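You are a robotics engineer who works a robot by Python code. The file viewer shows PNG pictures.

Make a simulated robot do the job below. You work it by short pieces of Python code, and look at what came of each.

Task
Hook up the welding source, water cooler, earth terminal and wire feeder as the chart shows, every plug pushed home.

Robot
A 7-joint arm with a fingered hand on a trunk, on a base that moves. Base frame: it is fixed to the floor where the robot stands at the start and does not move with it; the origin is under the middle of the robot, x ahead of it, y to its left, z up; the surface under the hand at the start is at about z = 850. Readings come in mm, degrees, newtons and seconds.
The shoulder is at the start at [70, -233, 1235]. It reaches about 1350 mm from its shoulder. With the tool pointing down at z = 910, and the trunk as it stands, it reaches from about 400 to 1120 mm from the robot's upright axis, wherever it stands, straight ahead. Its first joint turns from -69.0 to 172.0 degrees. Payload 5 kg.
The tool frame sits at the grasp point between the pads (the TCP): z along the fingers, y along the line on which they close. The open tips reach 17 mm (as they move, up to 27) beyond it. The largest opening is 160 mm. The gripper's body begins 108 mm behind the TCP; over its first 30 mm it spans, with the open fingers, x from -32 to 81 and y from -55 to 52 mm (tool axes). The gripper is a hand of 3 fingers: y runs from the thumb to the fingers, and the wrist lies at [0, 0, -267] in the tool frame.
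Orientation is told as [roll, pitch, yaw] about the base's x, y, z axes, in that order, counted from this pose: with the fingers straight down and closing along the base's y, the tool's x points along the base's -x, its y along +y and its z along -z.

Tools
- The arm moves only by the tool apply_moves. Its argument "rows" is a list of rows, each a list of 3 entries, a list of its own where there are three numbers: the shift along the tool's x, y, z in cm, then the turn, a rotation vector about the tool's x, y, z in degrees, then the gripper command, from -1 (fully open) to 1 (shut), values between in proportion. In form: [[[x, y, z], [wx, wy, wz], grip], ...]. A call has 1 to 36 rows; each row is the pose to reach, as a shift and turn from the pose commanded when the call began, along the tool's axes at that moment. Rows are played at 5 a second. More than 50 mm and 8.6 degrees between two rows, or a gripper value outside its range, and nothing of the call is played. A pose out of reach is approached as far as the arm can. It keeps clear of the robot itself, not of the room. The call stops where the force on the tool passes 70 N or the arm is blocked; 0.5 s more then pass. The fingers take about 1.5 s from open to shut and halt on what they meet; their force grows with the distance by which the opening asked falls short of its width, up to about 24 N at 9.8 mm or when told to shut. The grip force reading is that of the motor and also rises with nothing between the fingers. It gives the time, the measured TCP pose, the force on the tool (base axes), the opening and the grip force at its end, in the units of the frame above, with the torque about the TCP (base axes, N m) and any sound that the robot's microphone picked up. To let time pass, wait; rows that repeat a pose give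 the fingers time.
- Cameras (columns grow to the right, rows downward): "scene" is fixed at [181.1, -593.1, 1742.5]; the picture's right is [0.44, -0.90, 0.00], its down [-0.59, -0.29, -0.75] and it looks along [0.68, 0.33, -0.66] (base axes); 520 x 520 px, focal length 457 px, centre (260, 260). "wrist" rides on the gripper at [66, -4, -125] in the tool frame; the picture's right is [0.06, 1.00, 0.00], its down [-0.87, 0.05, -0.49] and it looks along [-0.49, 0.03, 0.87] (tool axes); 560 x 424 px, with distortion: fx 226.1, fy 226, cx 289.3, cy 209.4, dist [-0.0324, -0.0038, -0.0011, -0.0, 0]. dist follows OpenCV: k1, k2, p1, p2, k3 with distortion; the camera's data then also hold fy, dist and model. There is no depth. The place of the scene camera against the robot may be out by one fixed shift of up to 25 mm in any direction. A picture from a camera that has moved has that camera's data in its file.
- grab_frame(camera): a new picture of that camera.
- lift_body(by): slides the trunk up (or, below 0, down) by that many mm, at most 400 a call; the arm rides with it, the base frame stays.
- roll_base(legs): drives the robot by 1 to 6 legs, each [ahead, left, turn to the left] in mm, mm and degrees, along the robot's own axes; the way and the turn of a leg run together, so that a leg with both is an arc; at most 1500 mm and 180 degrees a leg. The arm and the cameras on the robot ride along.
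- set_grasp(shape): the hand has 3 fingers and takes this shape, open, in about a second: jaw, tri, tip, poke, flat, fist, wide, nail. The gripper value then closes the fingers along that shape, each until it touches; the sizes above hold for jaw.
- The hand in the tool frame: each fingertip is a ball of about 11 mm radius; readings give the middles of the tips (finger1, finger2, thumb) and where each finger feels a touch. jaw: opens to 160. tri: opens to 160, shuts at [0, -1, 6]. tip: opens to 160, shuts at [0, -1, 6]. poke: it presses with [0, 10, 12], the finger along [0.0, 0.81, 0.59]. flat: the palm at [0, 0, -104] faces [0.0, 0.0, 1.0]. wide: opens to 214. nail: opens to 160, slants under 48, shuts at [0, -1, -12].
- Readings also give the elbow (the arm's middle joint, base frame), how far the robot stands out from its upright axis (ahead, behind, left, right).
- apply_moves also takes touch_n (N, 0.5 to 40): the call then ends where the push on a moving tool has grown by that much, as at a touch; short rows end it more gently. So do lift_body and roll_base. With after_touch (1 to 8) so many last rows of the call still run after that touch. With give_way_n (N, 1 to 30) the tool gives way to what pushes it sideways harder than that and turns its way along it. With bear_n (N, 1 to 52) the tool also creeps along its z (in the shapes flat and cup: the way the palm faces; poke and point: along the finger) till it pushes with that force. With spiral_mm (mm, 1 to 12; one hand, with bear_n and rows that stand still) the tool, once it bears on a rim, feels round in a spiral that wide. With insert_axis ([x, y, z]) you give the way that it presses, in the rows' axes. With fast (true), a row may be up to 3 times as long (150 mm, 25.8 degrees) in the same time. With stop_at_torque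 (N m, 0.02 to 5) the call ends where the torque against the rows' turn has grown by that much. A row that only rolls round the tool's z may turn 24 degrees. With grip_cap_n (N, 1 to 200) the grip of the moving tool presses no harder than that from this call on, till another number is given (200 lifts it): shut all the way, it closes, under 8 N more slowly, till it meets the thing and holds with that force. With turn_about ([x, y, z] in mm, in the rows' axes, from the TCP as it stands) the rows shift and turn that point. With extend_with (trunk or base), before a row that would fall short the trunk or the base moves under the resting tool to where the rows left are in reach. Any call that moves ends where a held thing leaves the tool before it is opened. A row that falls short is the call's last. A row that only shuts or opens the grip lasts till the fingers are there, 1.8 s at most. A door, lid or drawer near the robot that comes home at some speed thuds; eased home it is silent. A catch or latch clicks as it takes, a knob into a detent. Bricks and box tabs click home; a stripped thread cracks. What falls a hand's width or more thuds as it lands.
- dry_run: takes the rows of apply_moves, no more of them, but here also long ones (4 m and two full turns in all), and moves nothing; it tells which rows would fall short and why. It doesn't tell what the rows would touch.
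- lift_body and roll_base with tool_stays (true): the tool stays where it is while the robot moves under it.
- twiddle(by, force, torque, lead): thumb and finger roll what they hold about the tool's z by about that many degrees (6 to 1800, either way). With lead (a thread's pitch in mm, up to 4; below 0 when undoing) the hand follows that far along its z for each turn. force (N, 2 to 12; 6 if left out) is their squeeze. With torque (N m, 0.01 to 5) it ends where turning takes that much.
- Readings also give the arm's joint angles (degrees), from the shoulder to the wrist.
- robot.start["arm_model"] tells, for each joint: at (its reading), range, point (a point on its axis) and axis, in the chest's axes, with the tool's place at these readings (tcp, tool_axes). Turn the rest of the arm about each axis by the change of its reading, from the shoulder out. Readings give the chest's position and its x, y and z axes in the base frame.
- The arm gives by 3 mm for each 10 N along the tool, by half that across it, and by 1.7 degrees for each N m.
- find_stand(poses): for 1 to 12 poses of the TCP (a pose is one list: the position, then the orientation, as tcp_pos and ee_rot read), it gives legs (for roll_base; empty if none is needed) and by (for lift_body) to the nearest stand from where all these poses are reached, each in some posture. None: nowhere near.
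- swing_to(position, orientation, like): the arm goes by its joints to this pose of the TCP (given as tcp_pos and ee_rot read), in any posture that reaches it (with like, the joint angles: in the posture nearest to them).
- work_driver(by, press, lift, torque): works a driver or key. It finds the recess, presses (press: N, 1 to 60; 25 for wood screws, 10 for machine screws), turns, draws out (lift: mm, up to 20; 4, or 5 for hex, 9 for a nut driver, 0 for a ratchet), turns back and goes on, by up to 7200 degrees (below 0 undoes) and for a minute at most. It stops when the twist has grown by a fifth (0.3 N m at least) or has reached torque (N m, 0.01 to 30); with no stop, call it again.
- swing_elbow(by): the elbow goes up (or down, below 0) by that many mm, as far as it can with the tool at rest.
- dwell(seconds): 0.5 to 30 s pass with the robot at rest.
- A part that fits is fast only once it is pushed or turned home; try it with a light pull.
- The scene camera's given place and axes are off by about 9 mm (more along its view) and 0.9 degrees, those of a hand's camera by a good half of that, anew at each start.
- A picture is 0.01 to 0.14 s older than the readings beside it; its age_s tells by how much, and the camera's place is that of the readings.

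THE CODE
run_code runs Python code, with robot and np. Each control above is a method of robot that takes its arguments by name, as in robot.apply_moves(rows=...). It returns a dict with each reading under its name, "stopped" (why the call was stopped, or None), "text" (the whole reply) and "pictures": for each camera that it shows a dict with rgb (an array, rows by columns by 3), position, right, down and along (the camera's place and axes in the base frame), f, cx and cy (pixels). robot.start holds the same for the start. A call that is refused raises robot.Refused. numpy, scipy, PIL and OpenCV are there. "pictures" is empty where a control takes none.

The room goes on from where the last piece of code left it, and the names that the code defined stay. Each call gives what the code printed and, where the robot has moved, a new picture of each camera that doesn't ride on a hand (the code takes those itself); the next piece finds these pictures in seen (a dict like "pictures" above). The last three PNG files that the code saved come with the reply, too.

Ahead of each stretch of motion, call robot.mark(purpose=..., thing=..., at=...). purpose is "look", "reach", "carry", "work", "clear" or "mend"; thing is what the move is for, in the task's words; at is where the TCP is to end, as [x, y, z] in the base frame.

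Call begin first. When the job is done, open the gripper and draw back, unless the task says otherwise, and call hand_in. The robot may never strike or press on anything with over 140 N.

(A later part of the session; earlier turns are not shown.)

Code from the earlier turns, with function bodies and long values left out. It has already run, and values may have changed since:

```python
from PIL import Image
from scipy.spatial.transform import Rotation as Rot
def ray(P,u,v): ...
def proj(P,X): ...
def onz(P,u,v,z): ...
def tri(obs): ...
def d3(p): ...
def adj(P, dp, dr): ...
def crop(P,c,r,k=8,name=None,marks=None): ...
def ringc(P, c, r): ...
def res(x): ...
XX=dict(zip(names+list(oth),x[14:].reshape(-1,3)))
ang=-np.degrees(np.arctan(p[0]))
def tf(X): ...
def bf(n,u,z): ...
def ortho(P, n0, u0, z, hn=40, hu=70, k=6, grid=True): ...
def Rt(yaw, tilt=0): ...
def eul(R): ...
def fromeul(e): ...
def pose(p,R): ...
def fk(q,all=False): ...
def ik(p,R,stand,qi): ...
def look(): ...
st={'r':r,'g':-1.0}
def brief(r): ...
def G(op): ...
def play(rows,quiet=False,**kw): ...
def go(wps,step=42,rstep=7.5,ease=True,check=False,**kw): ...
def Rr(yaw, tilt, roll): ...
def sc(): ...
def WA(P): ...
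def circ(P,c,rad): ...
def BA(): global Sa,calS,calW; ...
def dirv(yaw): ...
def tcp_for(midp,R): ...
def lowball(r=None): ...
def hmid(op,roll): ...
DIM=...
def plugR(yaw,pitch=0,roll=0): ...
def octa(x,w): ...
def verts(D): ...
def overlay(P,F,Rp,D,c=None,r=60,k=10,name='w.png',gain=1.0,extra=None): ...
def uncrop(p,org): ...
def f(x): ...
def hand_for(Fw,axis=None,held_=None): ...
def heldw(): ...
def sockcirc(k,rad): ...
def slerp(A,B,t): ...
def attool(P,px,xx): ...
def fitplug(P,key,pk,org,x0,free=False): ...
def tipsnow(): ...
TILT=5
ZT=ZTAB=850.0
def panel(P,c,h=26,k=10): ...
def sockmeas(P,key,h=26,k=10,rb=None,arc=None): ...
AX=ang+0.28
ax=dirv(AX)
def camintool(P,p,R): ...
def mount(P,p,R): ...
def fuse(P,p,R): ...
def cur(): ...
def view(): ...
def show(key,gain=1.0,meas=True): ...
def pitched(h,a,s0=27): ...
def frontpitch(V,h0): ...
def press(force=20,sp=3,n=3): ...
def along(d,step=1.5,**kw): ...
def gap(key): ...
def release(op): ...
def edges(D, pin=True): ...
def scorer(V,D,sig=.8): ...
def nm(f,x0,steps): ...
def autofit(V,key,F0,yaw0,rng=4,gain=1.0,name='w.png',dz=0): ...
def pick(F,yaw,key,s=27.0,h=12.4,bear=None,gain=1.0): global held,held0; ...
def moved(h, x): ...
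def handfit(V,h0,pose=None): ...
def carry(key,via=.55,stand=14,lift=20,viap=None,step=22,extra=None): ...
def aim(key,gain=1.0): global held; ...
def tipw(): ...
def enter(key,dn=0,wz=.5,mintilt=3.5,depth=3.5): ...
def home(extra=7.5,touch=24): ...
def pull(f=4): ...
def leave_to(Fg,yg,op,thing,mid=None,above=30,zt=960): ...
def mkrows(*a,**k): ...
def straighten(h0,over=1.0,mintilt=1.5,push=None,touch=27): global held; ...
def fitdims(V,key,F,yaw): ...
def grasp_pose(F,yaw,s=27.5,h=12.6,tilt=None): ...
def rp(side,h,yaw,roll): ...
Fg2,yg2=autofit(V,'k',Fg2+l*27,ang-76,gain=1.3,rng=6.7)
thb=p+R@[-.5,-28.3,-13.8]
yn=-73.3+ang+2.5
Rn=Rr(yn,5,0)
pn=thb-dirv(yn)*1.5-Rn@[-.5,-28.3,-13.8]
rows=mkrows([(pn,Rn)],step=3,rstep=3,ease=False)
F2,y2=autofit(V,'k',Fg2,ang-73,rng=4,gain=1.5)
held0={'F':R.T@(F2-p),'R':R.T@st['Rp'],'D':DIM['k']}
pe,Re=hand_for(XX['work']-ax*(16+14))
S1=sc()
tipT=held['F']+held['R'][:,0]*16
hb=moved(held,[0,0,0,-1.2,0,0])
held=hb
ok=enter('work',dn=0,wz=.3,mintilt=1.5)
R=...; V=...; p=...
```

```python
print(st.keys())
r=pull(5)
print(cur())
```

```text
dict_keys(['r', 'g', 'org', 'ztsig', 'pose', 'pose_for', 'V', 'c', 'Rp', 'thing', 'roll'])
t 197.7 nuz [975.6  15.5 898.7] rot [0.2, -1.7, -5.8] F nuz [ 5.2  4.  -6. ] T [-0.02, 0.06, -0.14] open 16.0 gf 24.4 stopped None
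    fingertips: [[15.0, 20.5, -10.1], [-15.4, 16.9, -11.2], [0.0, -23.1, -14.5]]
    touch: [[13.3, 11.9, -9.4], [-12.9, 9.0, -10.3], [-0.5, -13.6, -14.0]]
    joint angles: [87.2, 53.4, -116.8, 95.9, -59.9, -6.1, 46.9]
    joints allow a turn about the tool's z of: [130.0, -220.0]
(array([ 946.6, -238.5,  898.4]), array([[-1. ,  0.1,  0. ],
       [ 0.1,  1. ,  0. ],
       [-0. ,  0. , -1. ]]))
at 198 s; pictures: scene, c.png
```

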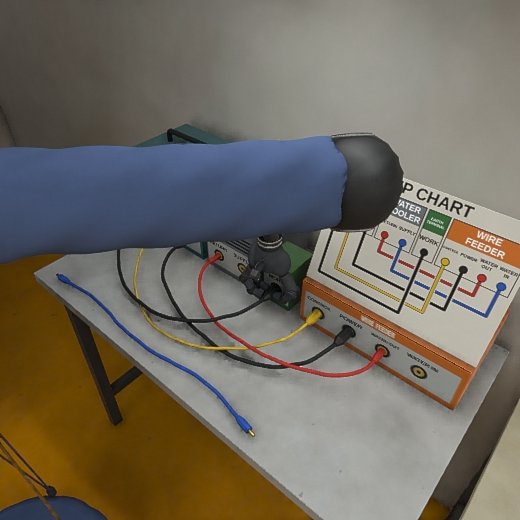

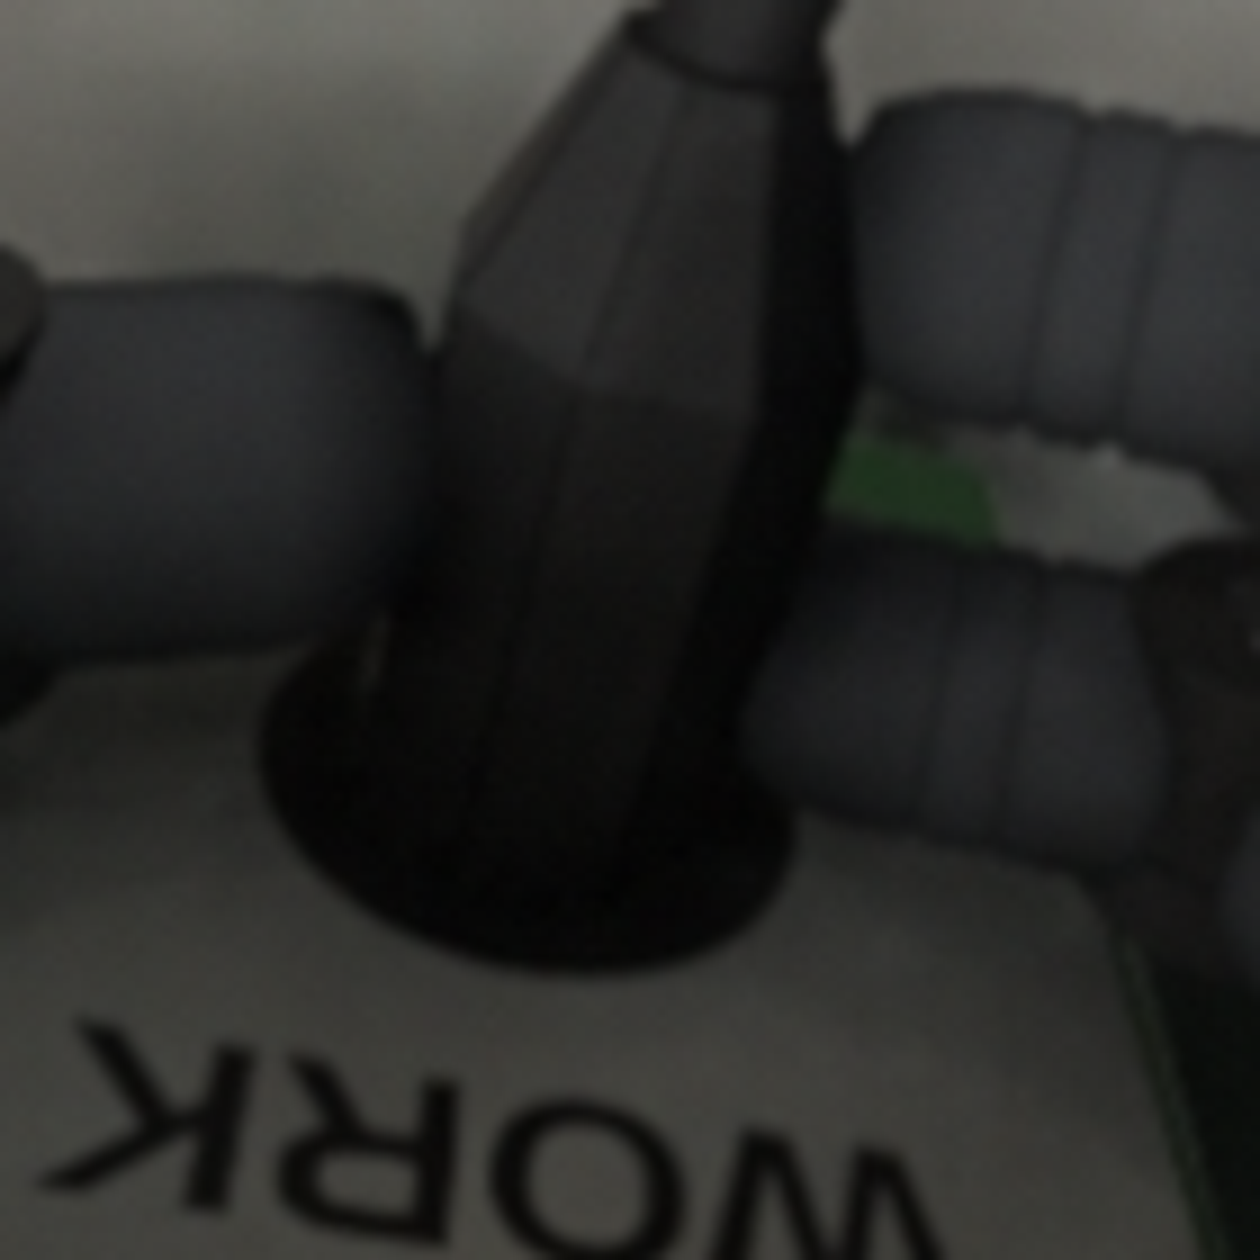

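```python
from PIL import Image
P=sc()
a=ortho(P,690,-160,858,50,80,6);b=ortho(P,690,520,858,50,80,6)
Image.fromarray(np.vstack([a,b])).save('a.png')
Image.fromarray(ortho(P,830,50,858,220,620,1)).save('b.png')
print(TILT,AX,ang,st.get('roll'),st.get('side'),ZT,ZTAB,DIM['r'])
for yr in (-99,-92,-85):
    Fg=bf(675,-181,858);yg=ang+yr
    pg,Rg=grasp_pose(Fg,yg);p,R=cur();a_,b_=tf(p),tf(pg)
    wp=[(p+bf(-12,0,38),R,G(38)),(bf(830,-80,965),slerp(R,Rg,.55)),(pg+[0,0,30],Rg),(pg,Rg)]
    print(yr,robot.dry_run(rows=mkrows(wp,step=40))['text'])
```

```text
5 -14.791670274021069 -15.071670274021068 0 None 850.0 850.0 {'L': 28.5, 'w': 16.6, 'Lt': 12, 'wt': 10.3, 'Lp': 15.5, 'dp': 8}
-99 every row is in reach
fingertips at the last pose, as now bent (base frame): [[638.0, -320.0, 862.0], [623.0, -346.0, 865.0], [592.0, -316.0, 867.0]]
-92 every row is in reach
fingertips at the last pose, as now bent (base frame): [[634.0, -316.0, 862.0], [622.0, -344.0, 865.0], [588.0, -317.0, 867.0]]
-85 every row is in reach
fingertips at the last pose, as now bent (base frame): [[629.0, -313.0, 862.0], [621.0, -341.0, 865.0], [584.0, -319.0, 867.0]]
at 198 s; pictures: scene, a.png, b.png
```

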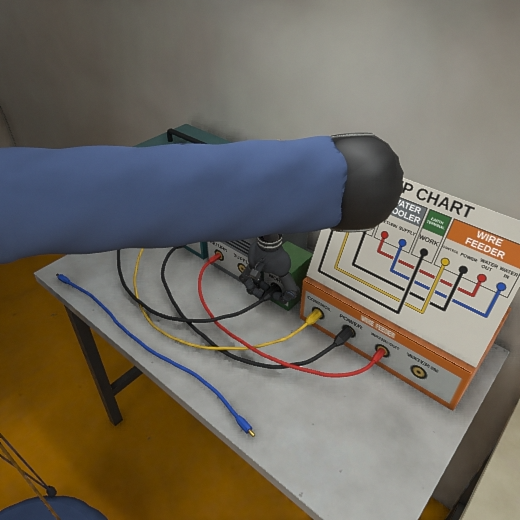

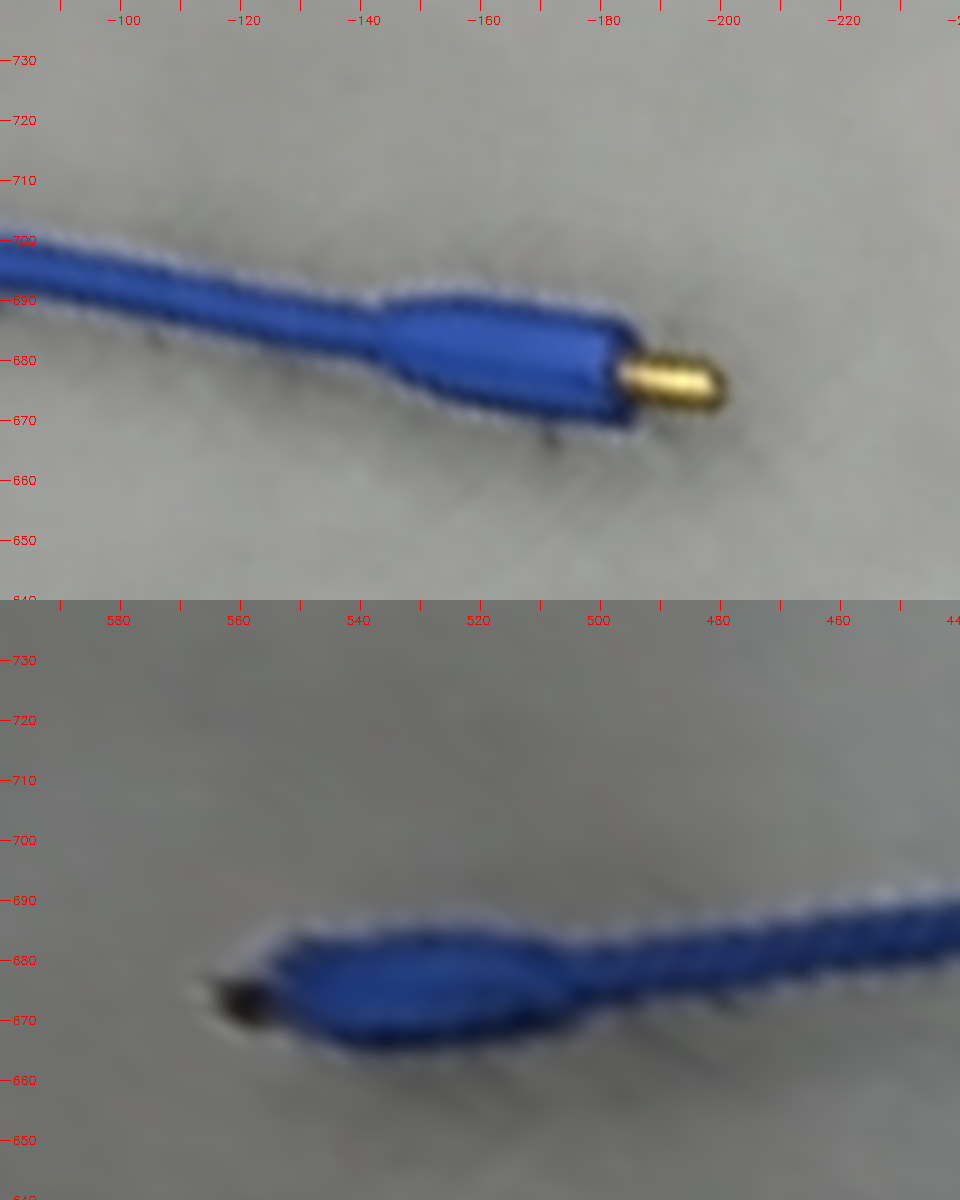

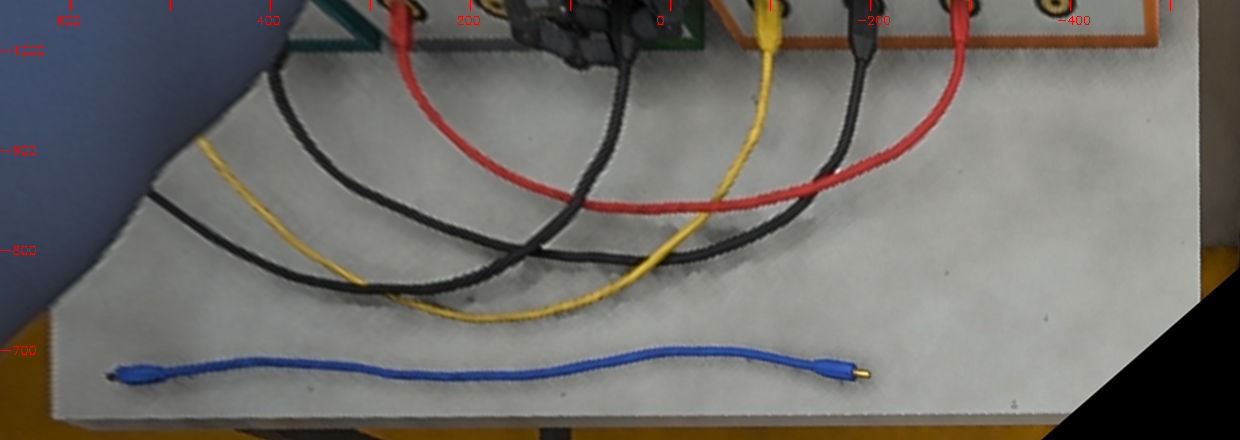

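```python
Fg=bf(675.7,-181,858.3);yg=ang-98
leave_to(Fg,yg,32,'blue water hose, feeder-end plug',mid=[(bf(830,-70,962),.55)])
V=view();Fg,yg=autofit(V,'r',Fg,yg,rng=4)
Image.fromarray(V['rgb']).save('a.png')
```

```text
t 203.6 nuz [ 679.5 -154.   879.1] rot [-0.3, -5.0, -112.9] F nuz [0.4 0.5 0.5] T [-0.03, -0.01, -0.01] open 33.2 gf 0.0 stopped None
    fingertips: [[15.5, 26.6, -11.6], [-14.7, 26.6, -11.9], [0.6, -27.9, -13.7]]
    joint angles: [78.9, 80.1, -118.4, 124.7, -62.0, -25.3, 152.9]
    joints allow a turn about the tool's z of: [20.0, -320.0]
plug face [ 677.5 -178.2  858.3] yaw -98.5 shift [-3.   1.5 -0.5 -0.5] score 1.0
at 204 s; pictures: scene, w.png, a.png
```

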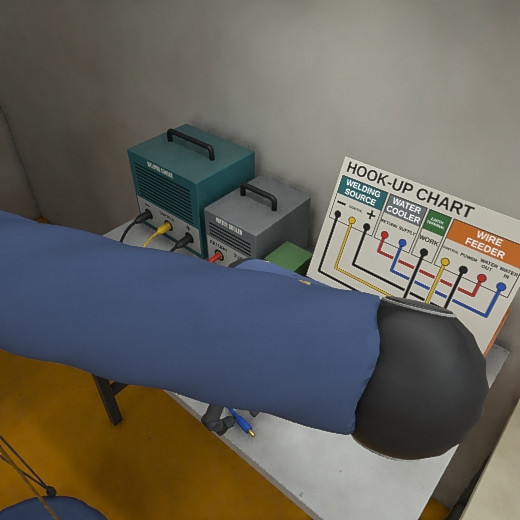

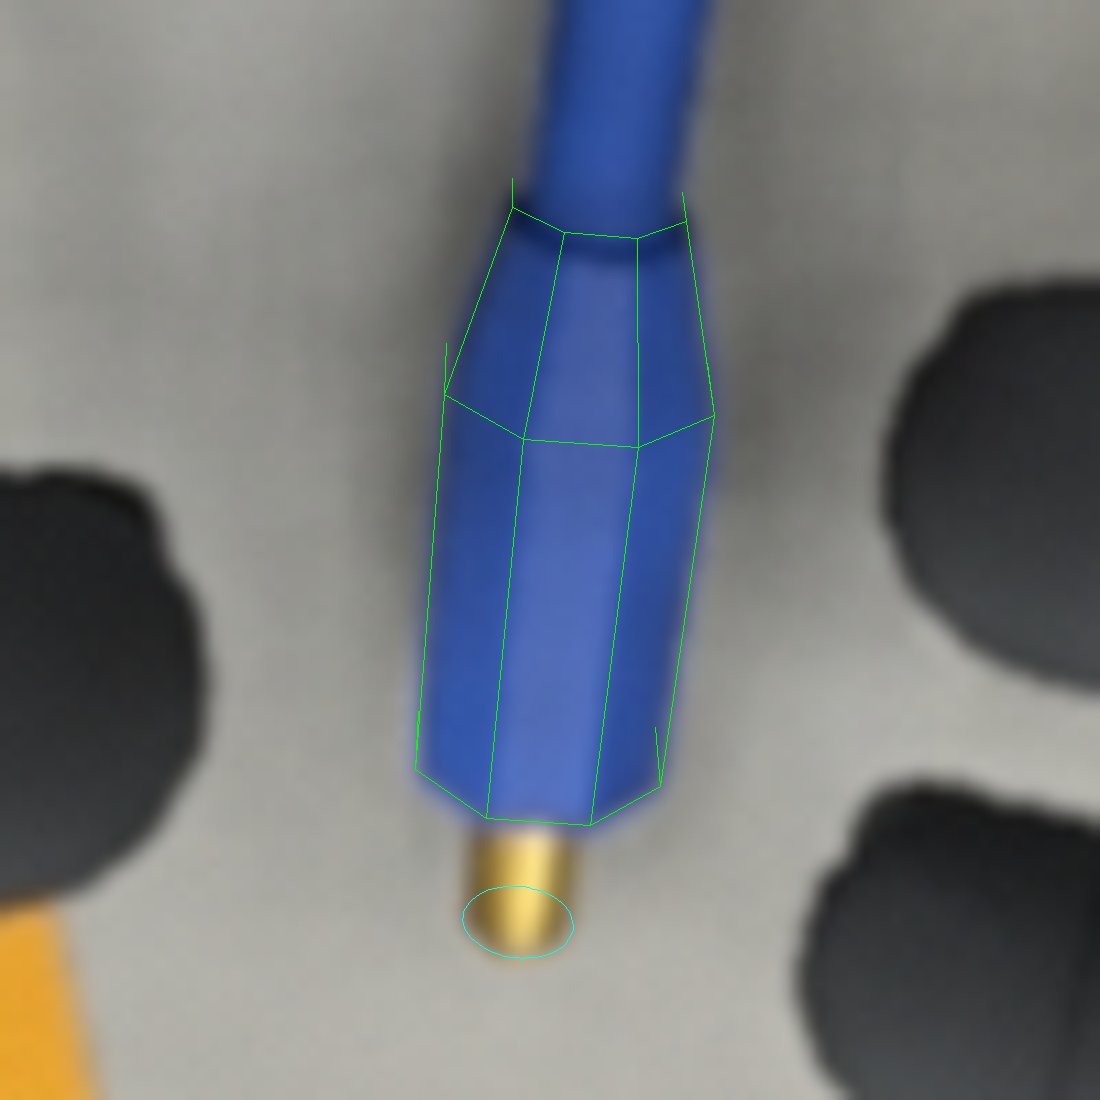

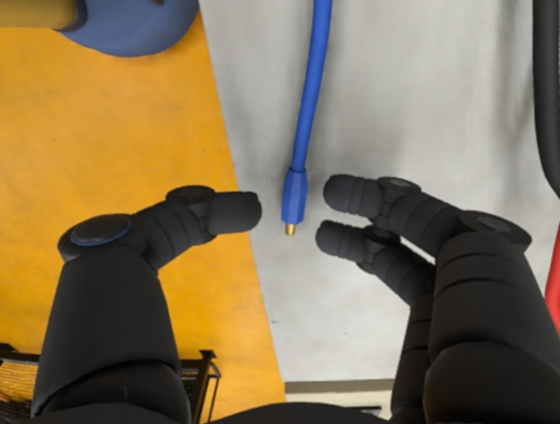

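```python
st['thing']='blue water hose plug to feeder WATER IN'
pick(Fg,yg,'r',s=26.3,h=11.6,bear=4)
print(st['r']['gripper_opening'] if 'gripper_opening' in st['r'] else st['r'].keys())
ok=st['r']['gripper_force']>20 and abs(held0['F'][1])<3 and abs(held0['R'][1,0])<.12
print(ok)
if ok:
    carry('win',via=.22,viap=bf(712,-295,885),extra=lambda R,Re:[(bf(795,-378,895),slerp(R,Re,.6)),(bf(880,-392,898),slerp(R,Re,.92))],step=26)
    aim('win')
```

```text
t 207.2 nuz [ 680.9 -153.7  849.7] rot [0.1, -5.1, -113.6] F nuz [0.4 1.1 1.3] T [-0.01, -0.01, 0.04] open 9.7 gf 21.1 stopped None
    mean force: [0.49, -0.35, 2.53]
    fingertips: [[14.7, 11.1, -12.2], [-15.0, 16.2, -11.7], [-0.1, -18.5, -13.6]]
    touch: [[11.9, 4.8, -9.9], [-16.4, 7.8, -10.8], [-0.9, -10.4, -12.4]]
    joint angles: [76.8, 77.9, -120.0, 122.2, -58.1, -26.6, 152.2]
    joints allow a turn about the tool's z of: [20.0, -320.0]
[[ 694.2 -139.8  860.6]
 [ 694.8 -169.9  862.7]
 [ 662.7 -149.9  863.2]]
plug face [ 675.9 -179.1  858.5] yaw -95.1 shift [ 1.1 -2.5  3.3 -2.7] score 1.01
in hand [-27.2  -0.5  -6.3] [-57.    3.4   5.2]
dict_keys(['stopped', 'text', 'clock', 'tcp_pos', 'ee_rot', 'ft_force', 'mean force', 'wrist_torque', 'opening', 'gripper_force', 'shape', 'fingertips', 'touch', 'joint angles', 'elbow', "joints allow a turn about the tool's z of", 'trunk travel left (down, up)', 'robot x, y, heading', 'stands out', 'chest position', 'chest axes', 'pictures'])
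True
t 211.9 nuz [ 947.7 -389.1  901. ] rot [0.0, -5.3, -18.4] F nuz [ 0.4  0.  -0.4] T [0.0, -0.02, 0.0] open 7.1 gf 16.9 stopped None
    fingertips: [[15.3, 11.3, -10.8], [-15.0, 16.4, -10.6], [0.0, -17.8, -12.4]]
    touch: [[11.5, 3.8, -10.9], [-15.4, 7.3, -9.1], [-2.0, -8.9, -11.4]]
    joint angles: [84.3, 80.0, -114.3, 83.6, -55.1, -0.4, 22.5]
    joints allow a turn about the tool's z of: [150.0, -200.0]
pitch,slide,side,yaw,roll,lift [-0.5 -0.   0.2 -1.2 -4.4 -0.1] 0.96
win du,dz -0.22 -0.19 r 12.78 43
tip to socket (map) [14.4  2.4  1.1] (picture) [14.4  2.2  0.9] axis [57.3 -1.5 -0.3]
at 212 s; pictures: scene, w.png
```

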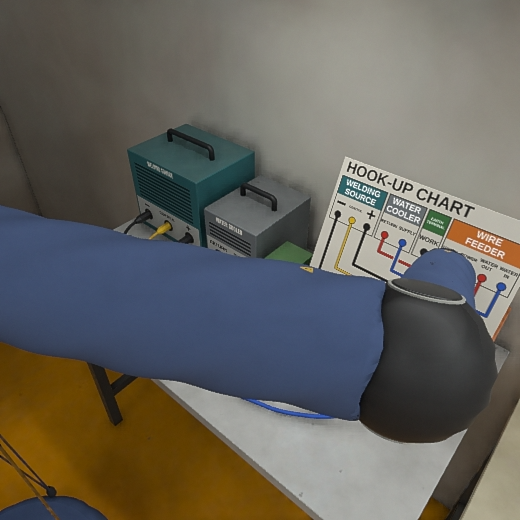

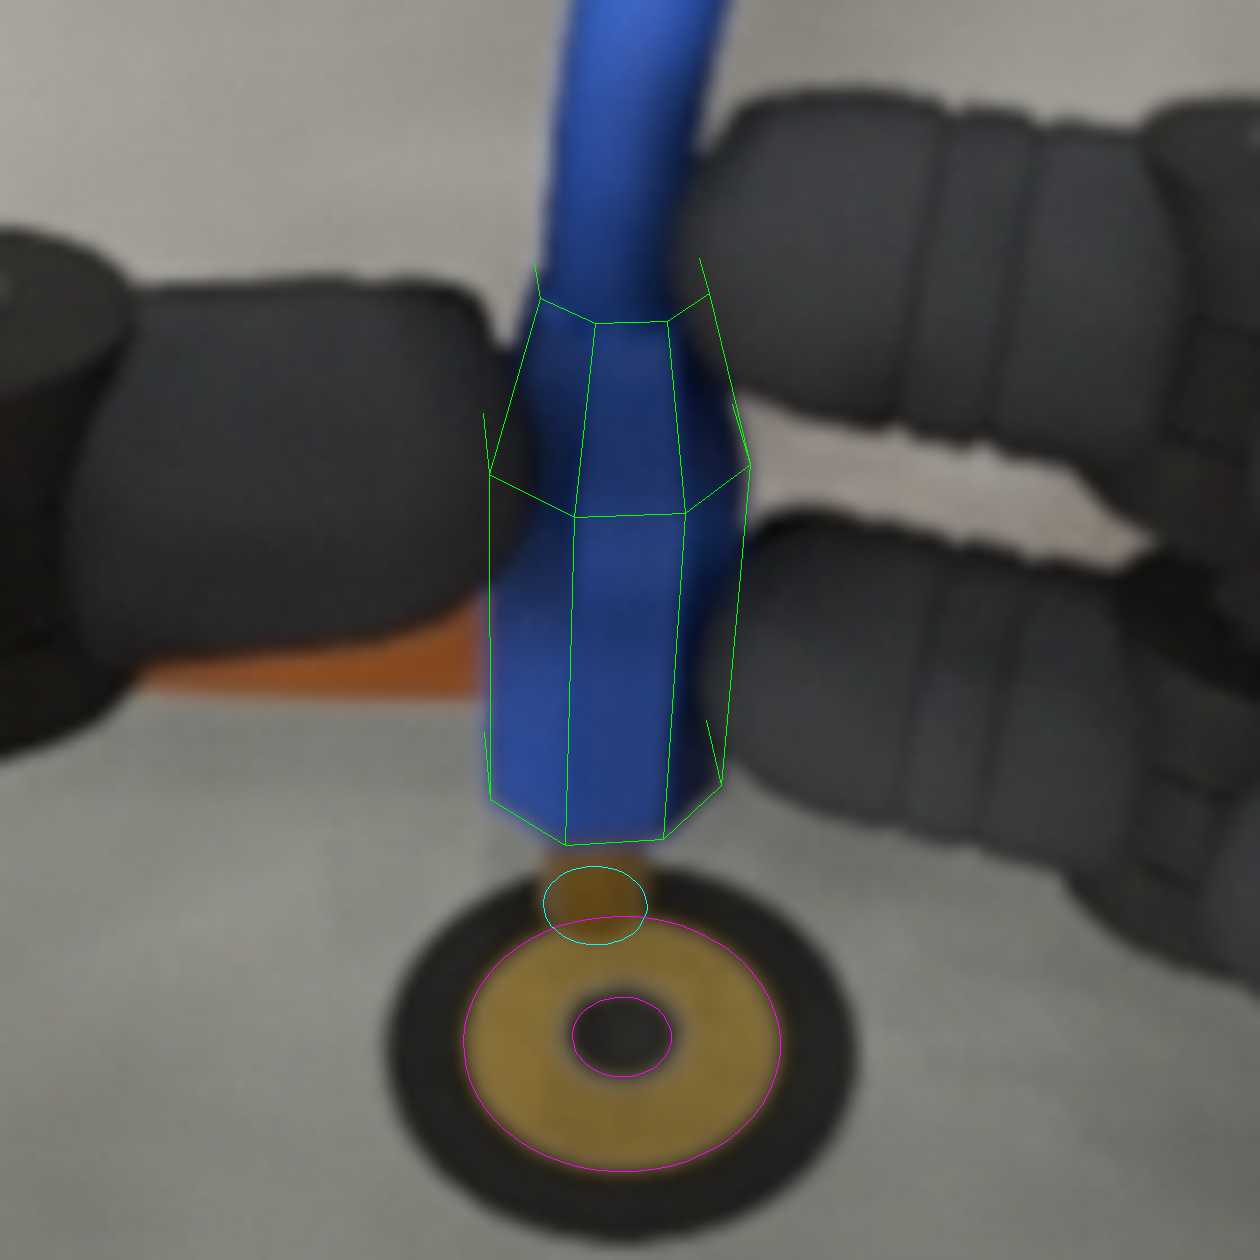

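```python
if enter('win',dn=0,wz=.4,mintilt=4):
    s_=home(extra=7.5,touch=28);print('snapped',s_)
    if s_: pull(5)
```

```text
t 213.6 nuz [ 964.5 -389.7  901.1] rot [0.3, -5.6, -16.9] F nuz [-2.5 -0.4 -0.8] T [0.03, -0.03, -0.04] open 7.1 gf 21.8 stopped None
    fingertips: [[15.3, 11.3, -10.8], [-15.0, 16.4, -10.6], [0.0, -17.8, -12.4]]
    touch: [[10.3, 3.9, -10.8], [-16.0, 8.5, -8.9], [-2.0, -9.0, -12.7]]
    joint angles: [84.0, 78.6, -113.9, 81.4, -54.9, 1.1, 20.4]
    joints allow a turn about the tool's z of: [150.0, -190.0]
tip depth [ 2.9 -1.1 -0.9]
t 215.6 nuz [ 977.5 -388.7  899.9] rot [0.2, -5.6, -16.8] F nuz [-22.4   2.3   2.4] T [-0.08, -0.28, -0.01] open 7.0 gf 24.0 stopped None
    fingertips: [[15.1, 11.2, -12.5], [-15.0, 16.4, -10.6], [0.3, -17.2, -13.3]]
    touch: [[11.5, 4.1, -11.0], [-15.1, 7.9, -9.4], [-1.4, -9.1, -11.6]]
    joint angles: [83.5, 77.0, -113.5, 79.0, -54.9, 2.0, 19.9]
    joints allow a turn about the tool's z of: [150.0, -200.0]
    heard: snap
face gap -0.3634551595850226
snapped True
t 216.6 nuz [ 975.  -388.7  901. ] rot [0.4, -5.7, -16.8] F nuz [ 1.3 -2.5  0.2] T [0.04, -0.02, 0.0] open 6.7 gf 24.4 stopped None
    fingertips: [[15.1, 11.2, -12.5], [-15.0, 16.4, -10.6], [0.3, -17.2, -13.3]]
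    touch: [[11.3, 4.0, -11.2], [-15.3, 7.8, -9.3], [-1.8, -9.6, -11.3]]
    joint angles: [83.4, 77.6, -113.2, 79.8, -54.9, 1.6, 20.0]
    joints allow a turn about the tool's z of: [150.0, -200.0]
at 217 s; pictures: scene, w.png, c.png
```

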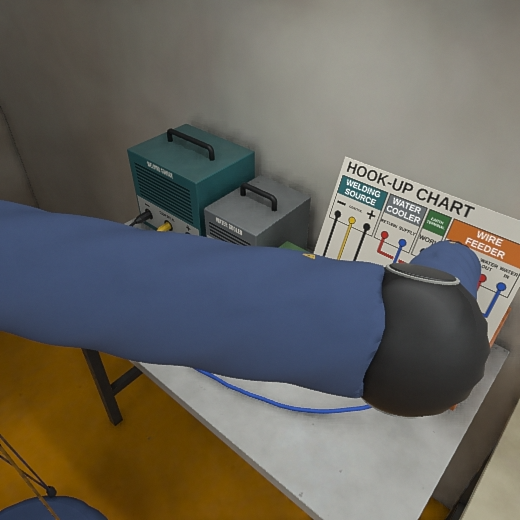

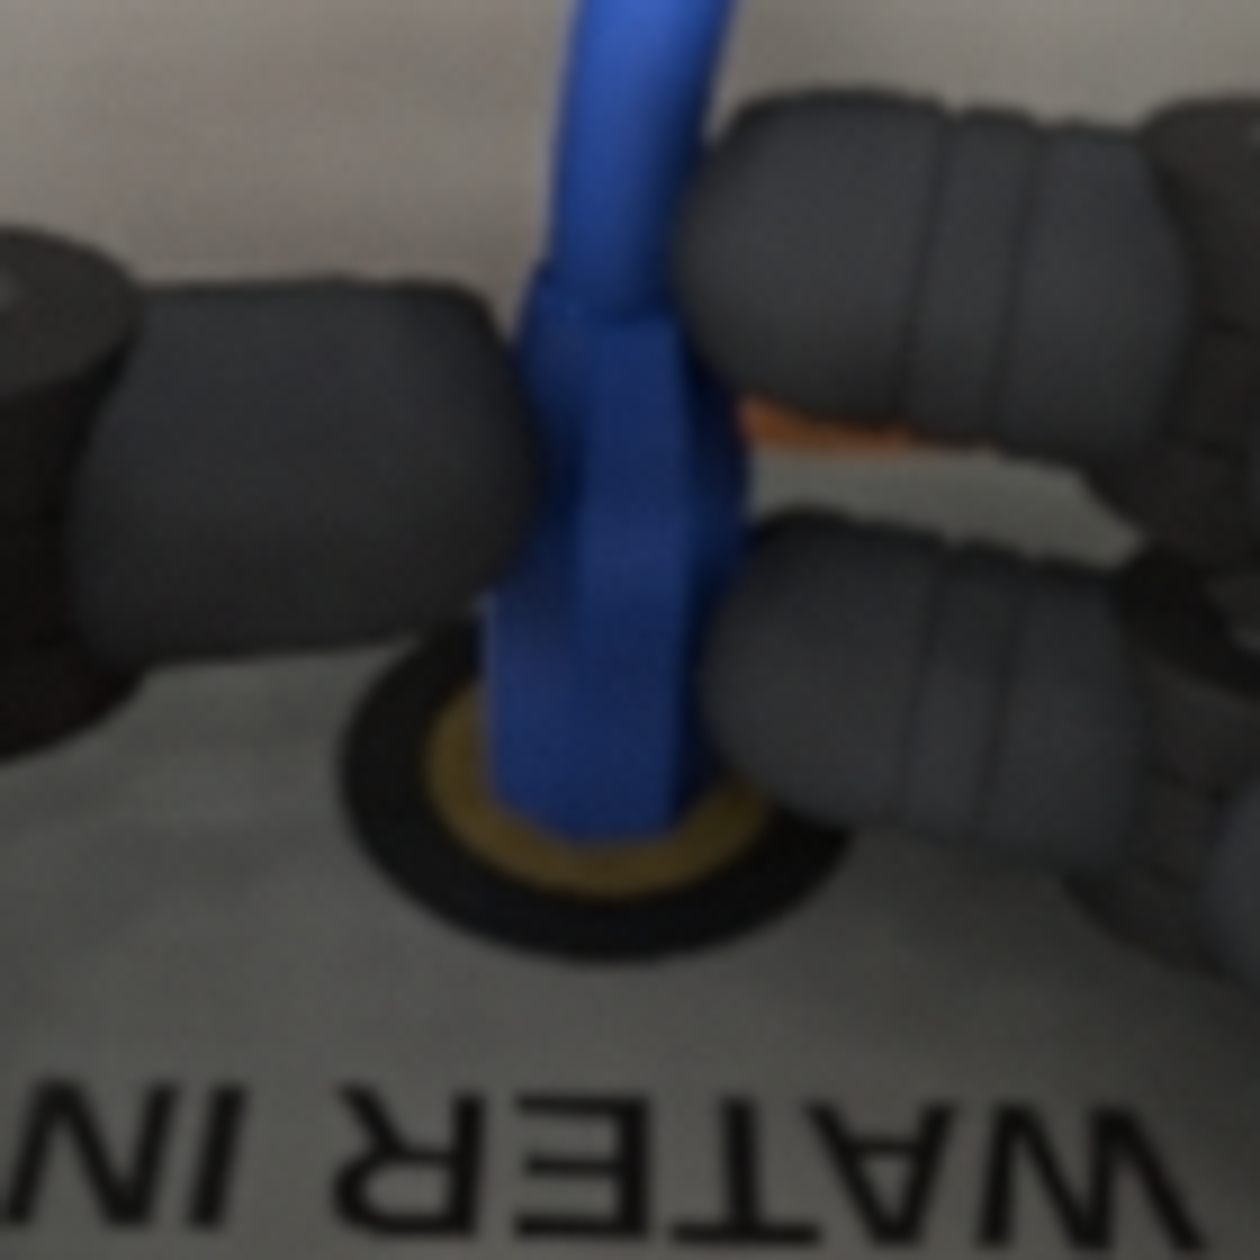

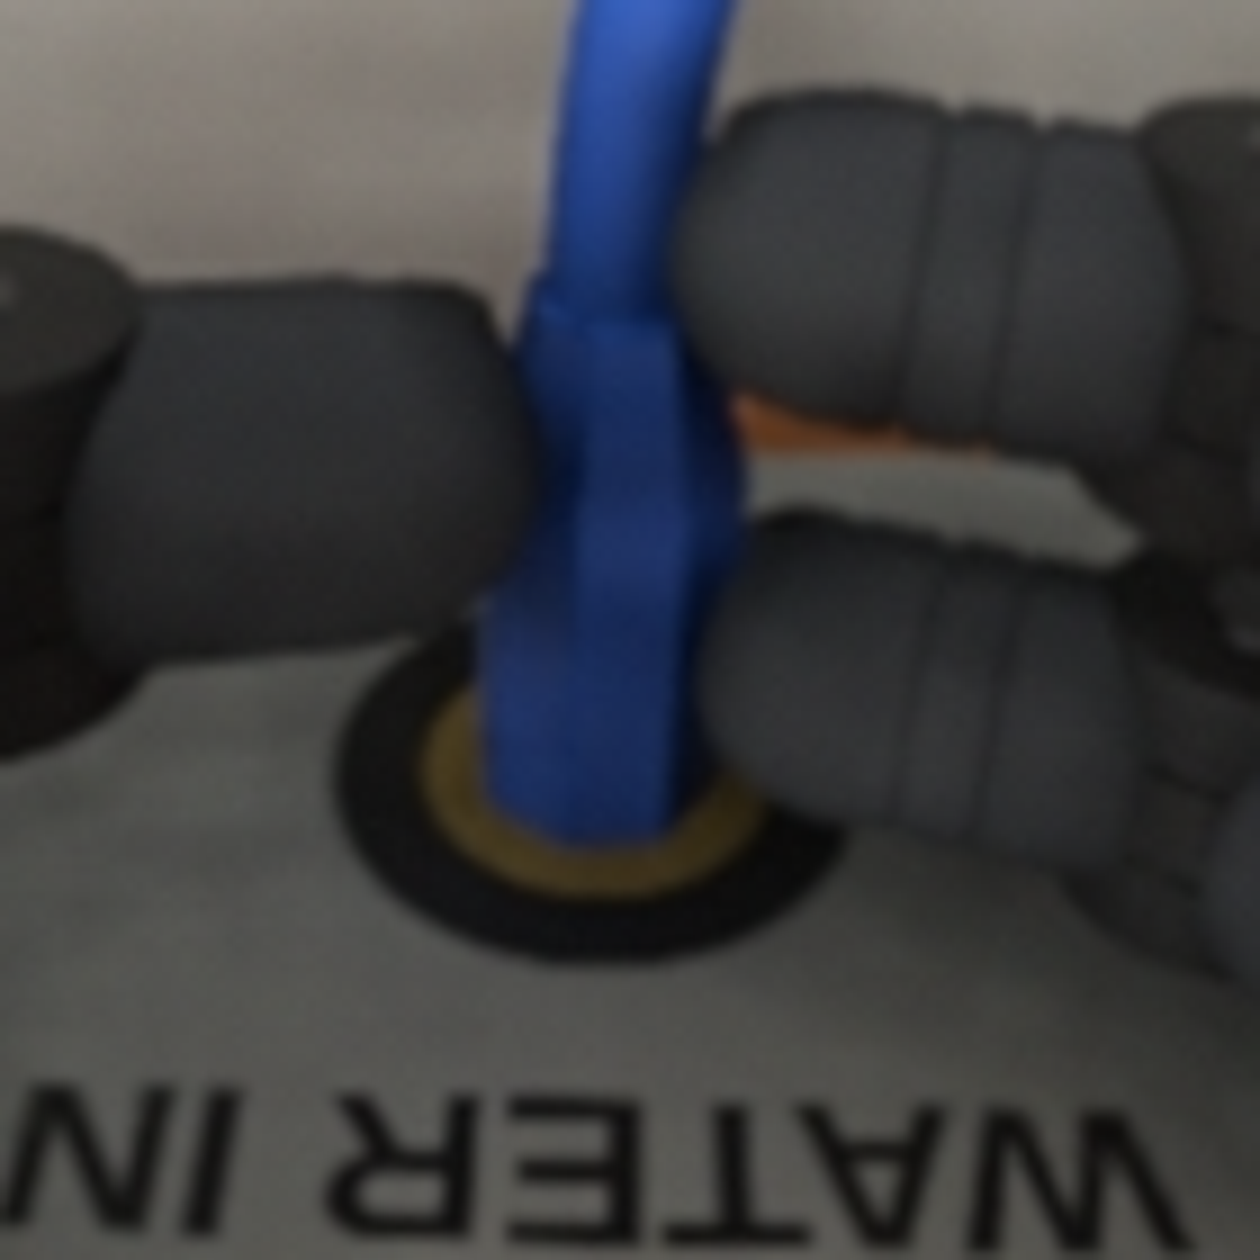

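```python
pull(5)
P=sc()
Image.fromarray(ortho(P,830,50,858,220,620,1)).save('b.png')
Image.fromarray(ortho(P,690,160,858,80,130,4)).save('a.png')
```

```text
t 217.0 nuz [ 974.8 -388.7  901.2] rot [0.4, -5.7, -16.8] F nuz [ 6.1 -0.4 -1. ] T [0.03, 0.07, 0.01] open 6.8 gf 24.2 stopped None
    fingertips: [[15.1, 11.2, -12.5], [-15.0, 16.4, -10.6], [0.3, -17.2, -13.3]]
    touch: [[11.4, 4.3, -11.5], [-14.8, 8.2, -9.2], [-1.9, -8.9, -12.0]]
    joint angles: [83.5, 77.7, -113.1, 79.9, -55.1, 1.6, 20.0]
    joints allow a turn about the tool's z of: [150.0, -190.0]
at 217 s; pictures: scene, c.png, b.png, a.png
```

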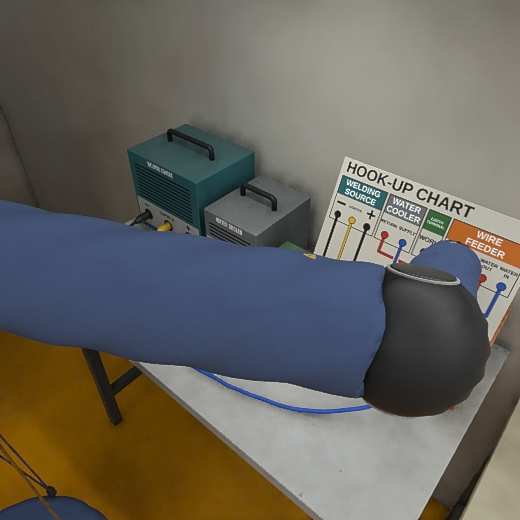

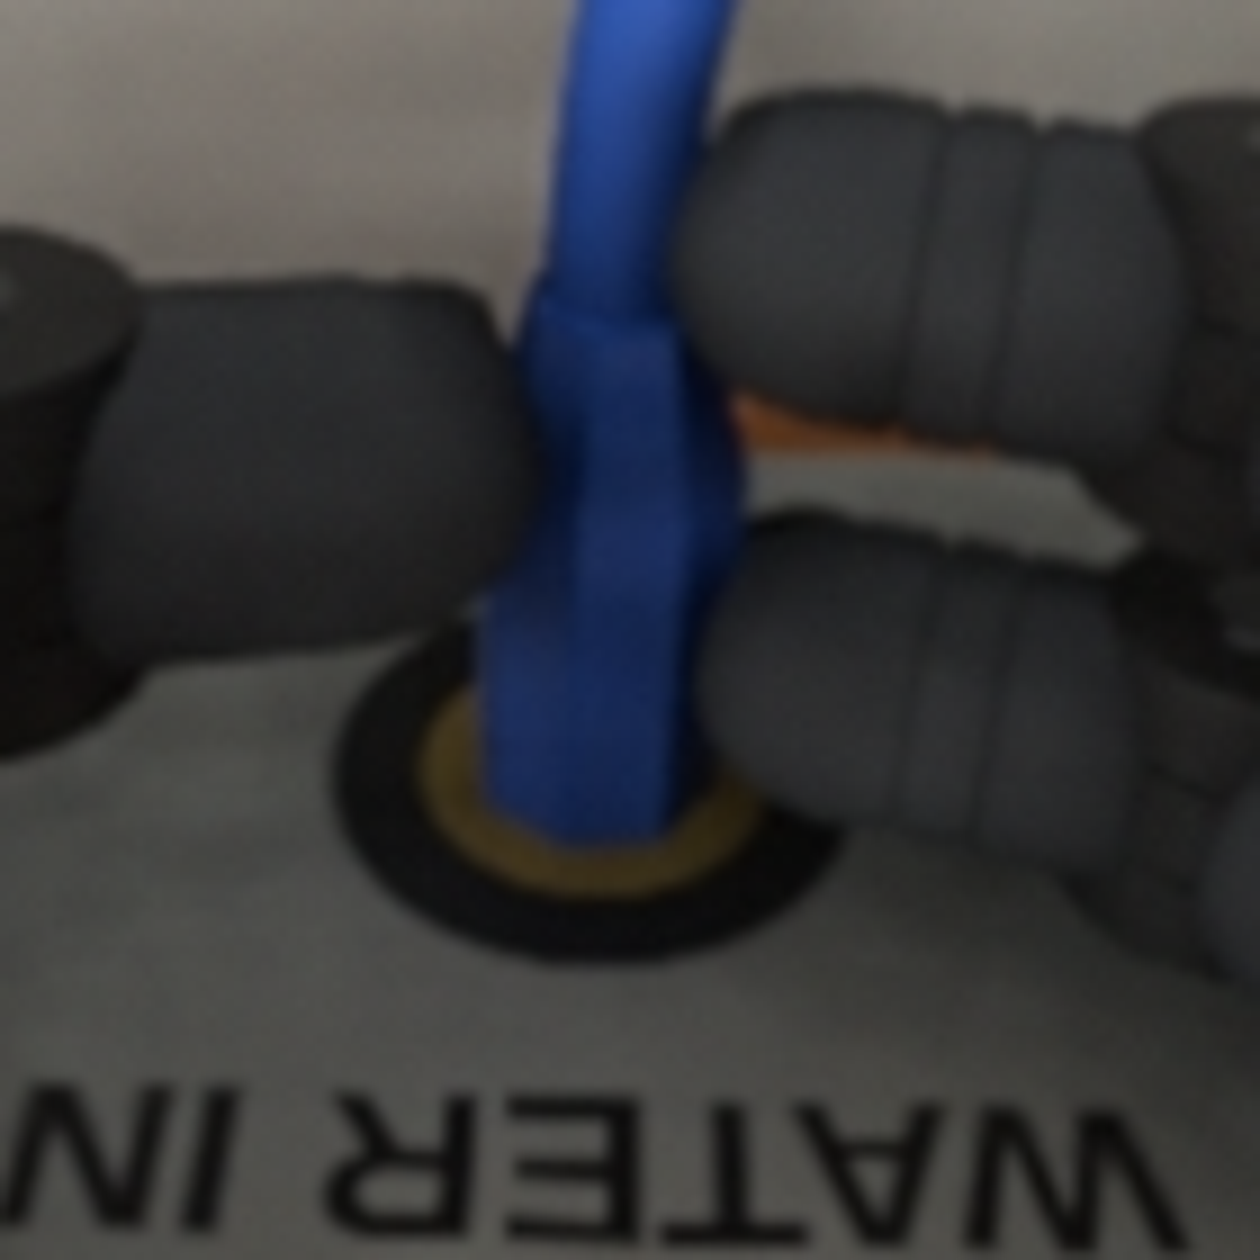

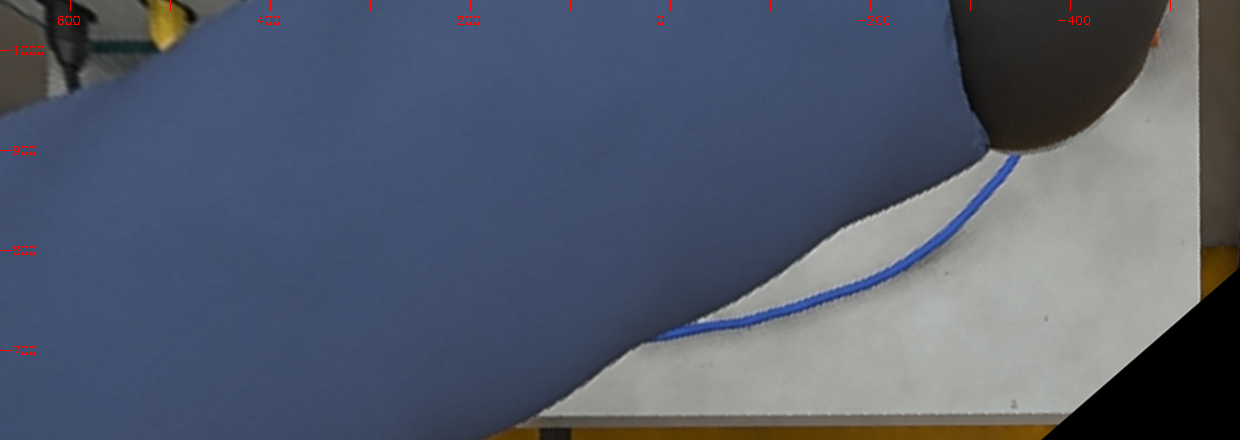

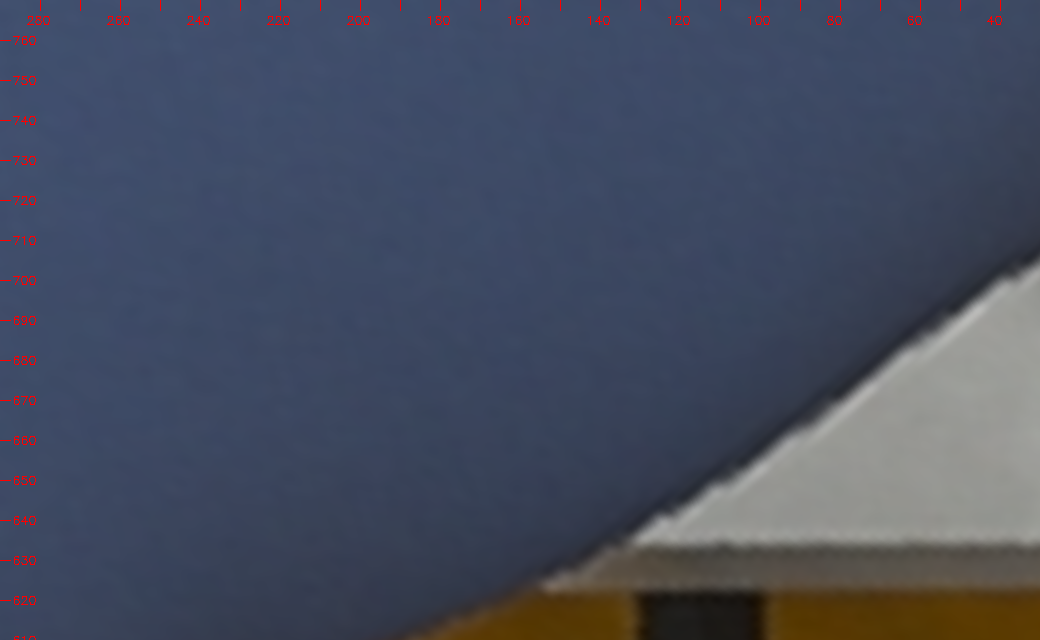

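```python
Fg=bf(692,210,858.3);yg=ang+94
leave_to(Fg,yg,30,'blue water hose, cooler-end plug',mid=[(bf(890,-310,968),.15),(bf(715,100,950),.88)],above=45)
V=view();Image.fromarray(V['rgb']).save('a.png')
Image.fromarray(ortho(V,700,190,858,60,90,5)).save('b.png')
```

```text
t 222.4 nuz [692.7 184.  895.1] rot [0.0, -4.7, 79.1] F nuz [-1.  -0.6 -0.5] T [0.0, 0.04, -0.02] open 30.9 gf 0.0 stopped None
    fingertips: [[14.8, 25.5, -11.4], [-15.5, 26.2, -11.7], [-0.4, -27.5, -12.9]]
    joint angles: [80.2, 46.6, -115.4, 126.6, -61.8, -24.4, -5.2]
    joints allow a turn about the tool's z of: [180.0, -170.0]
at 222 s; pictures: scene, a.png, b.png
```

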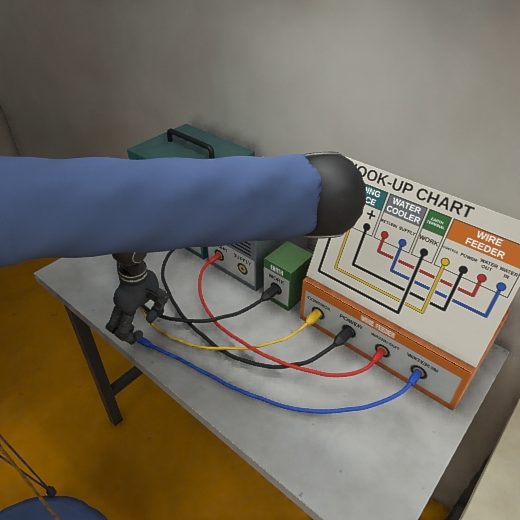

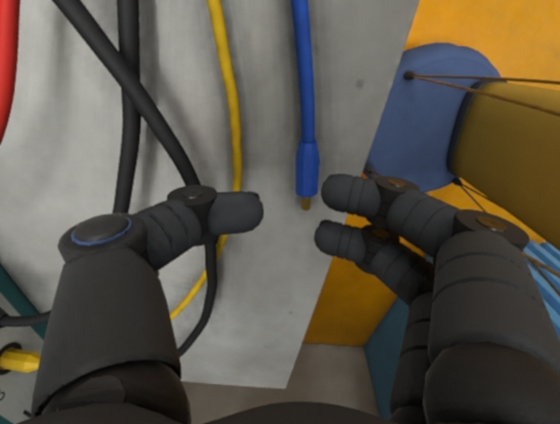

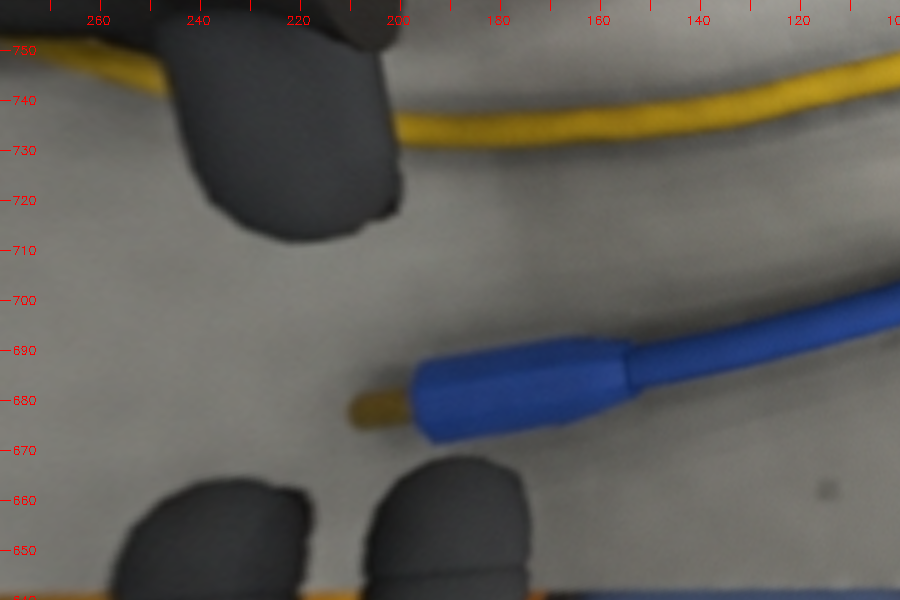

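```python
Fg,yg=autofit(V,'r',bf(680,193,858.3),ang+98.5,rng=4,gain=1.3)
```

```text
plug face [680.2 193.  858.5] yaw 99.1 shift [-0.  -0.5  0.6 -4.5] score 0.83
at 222 s; pictures: w.png
```

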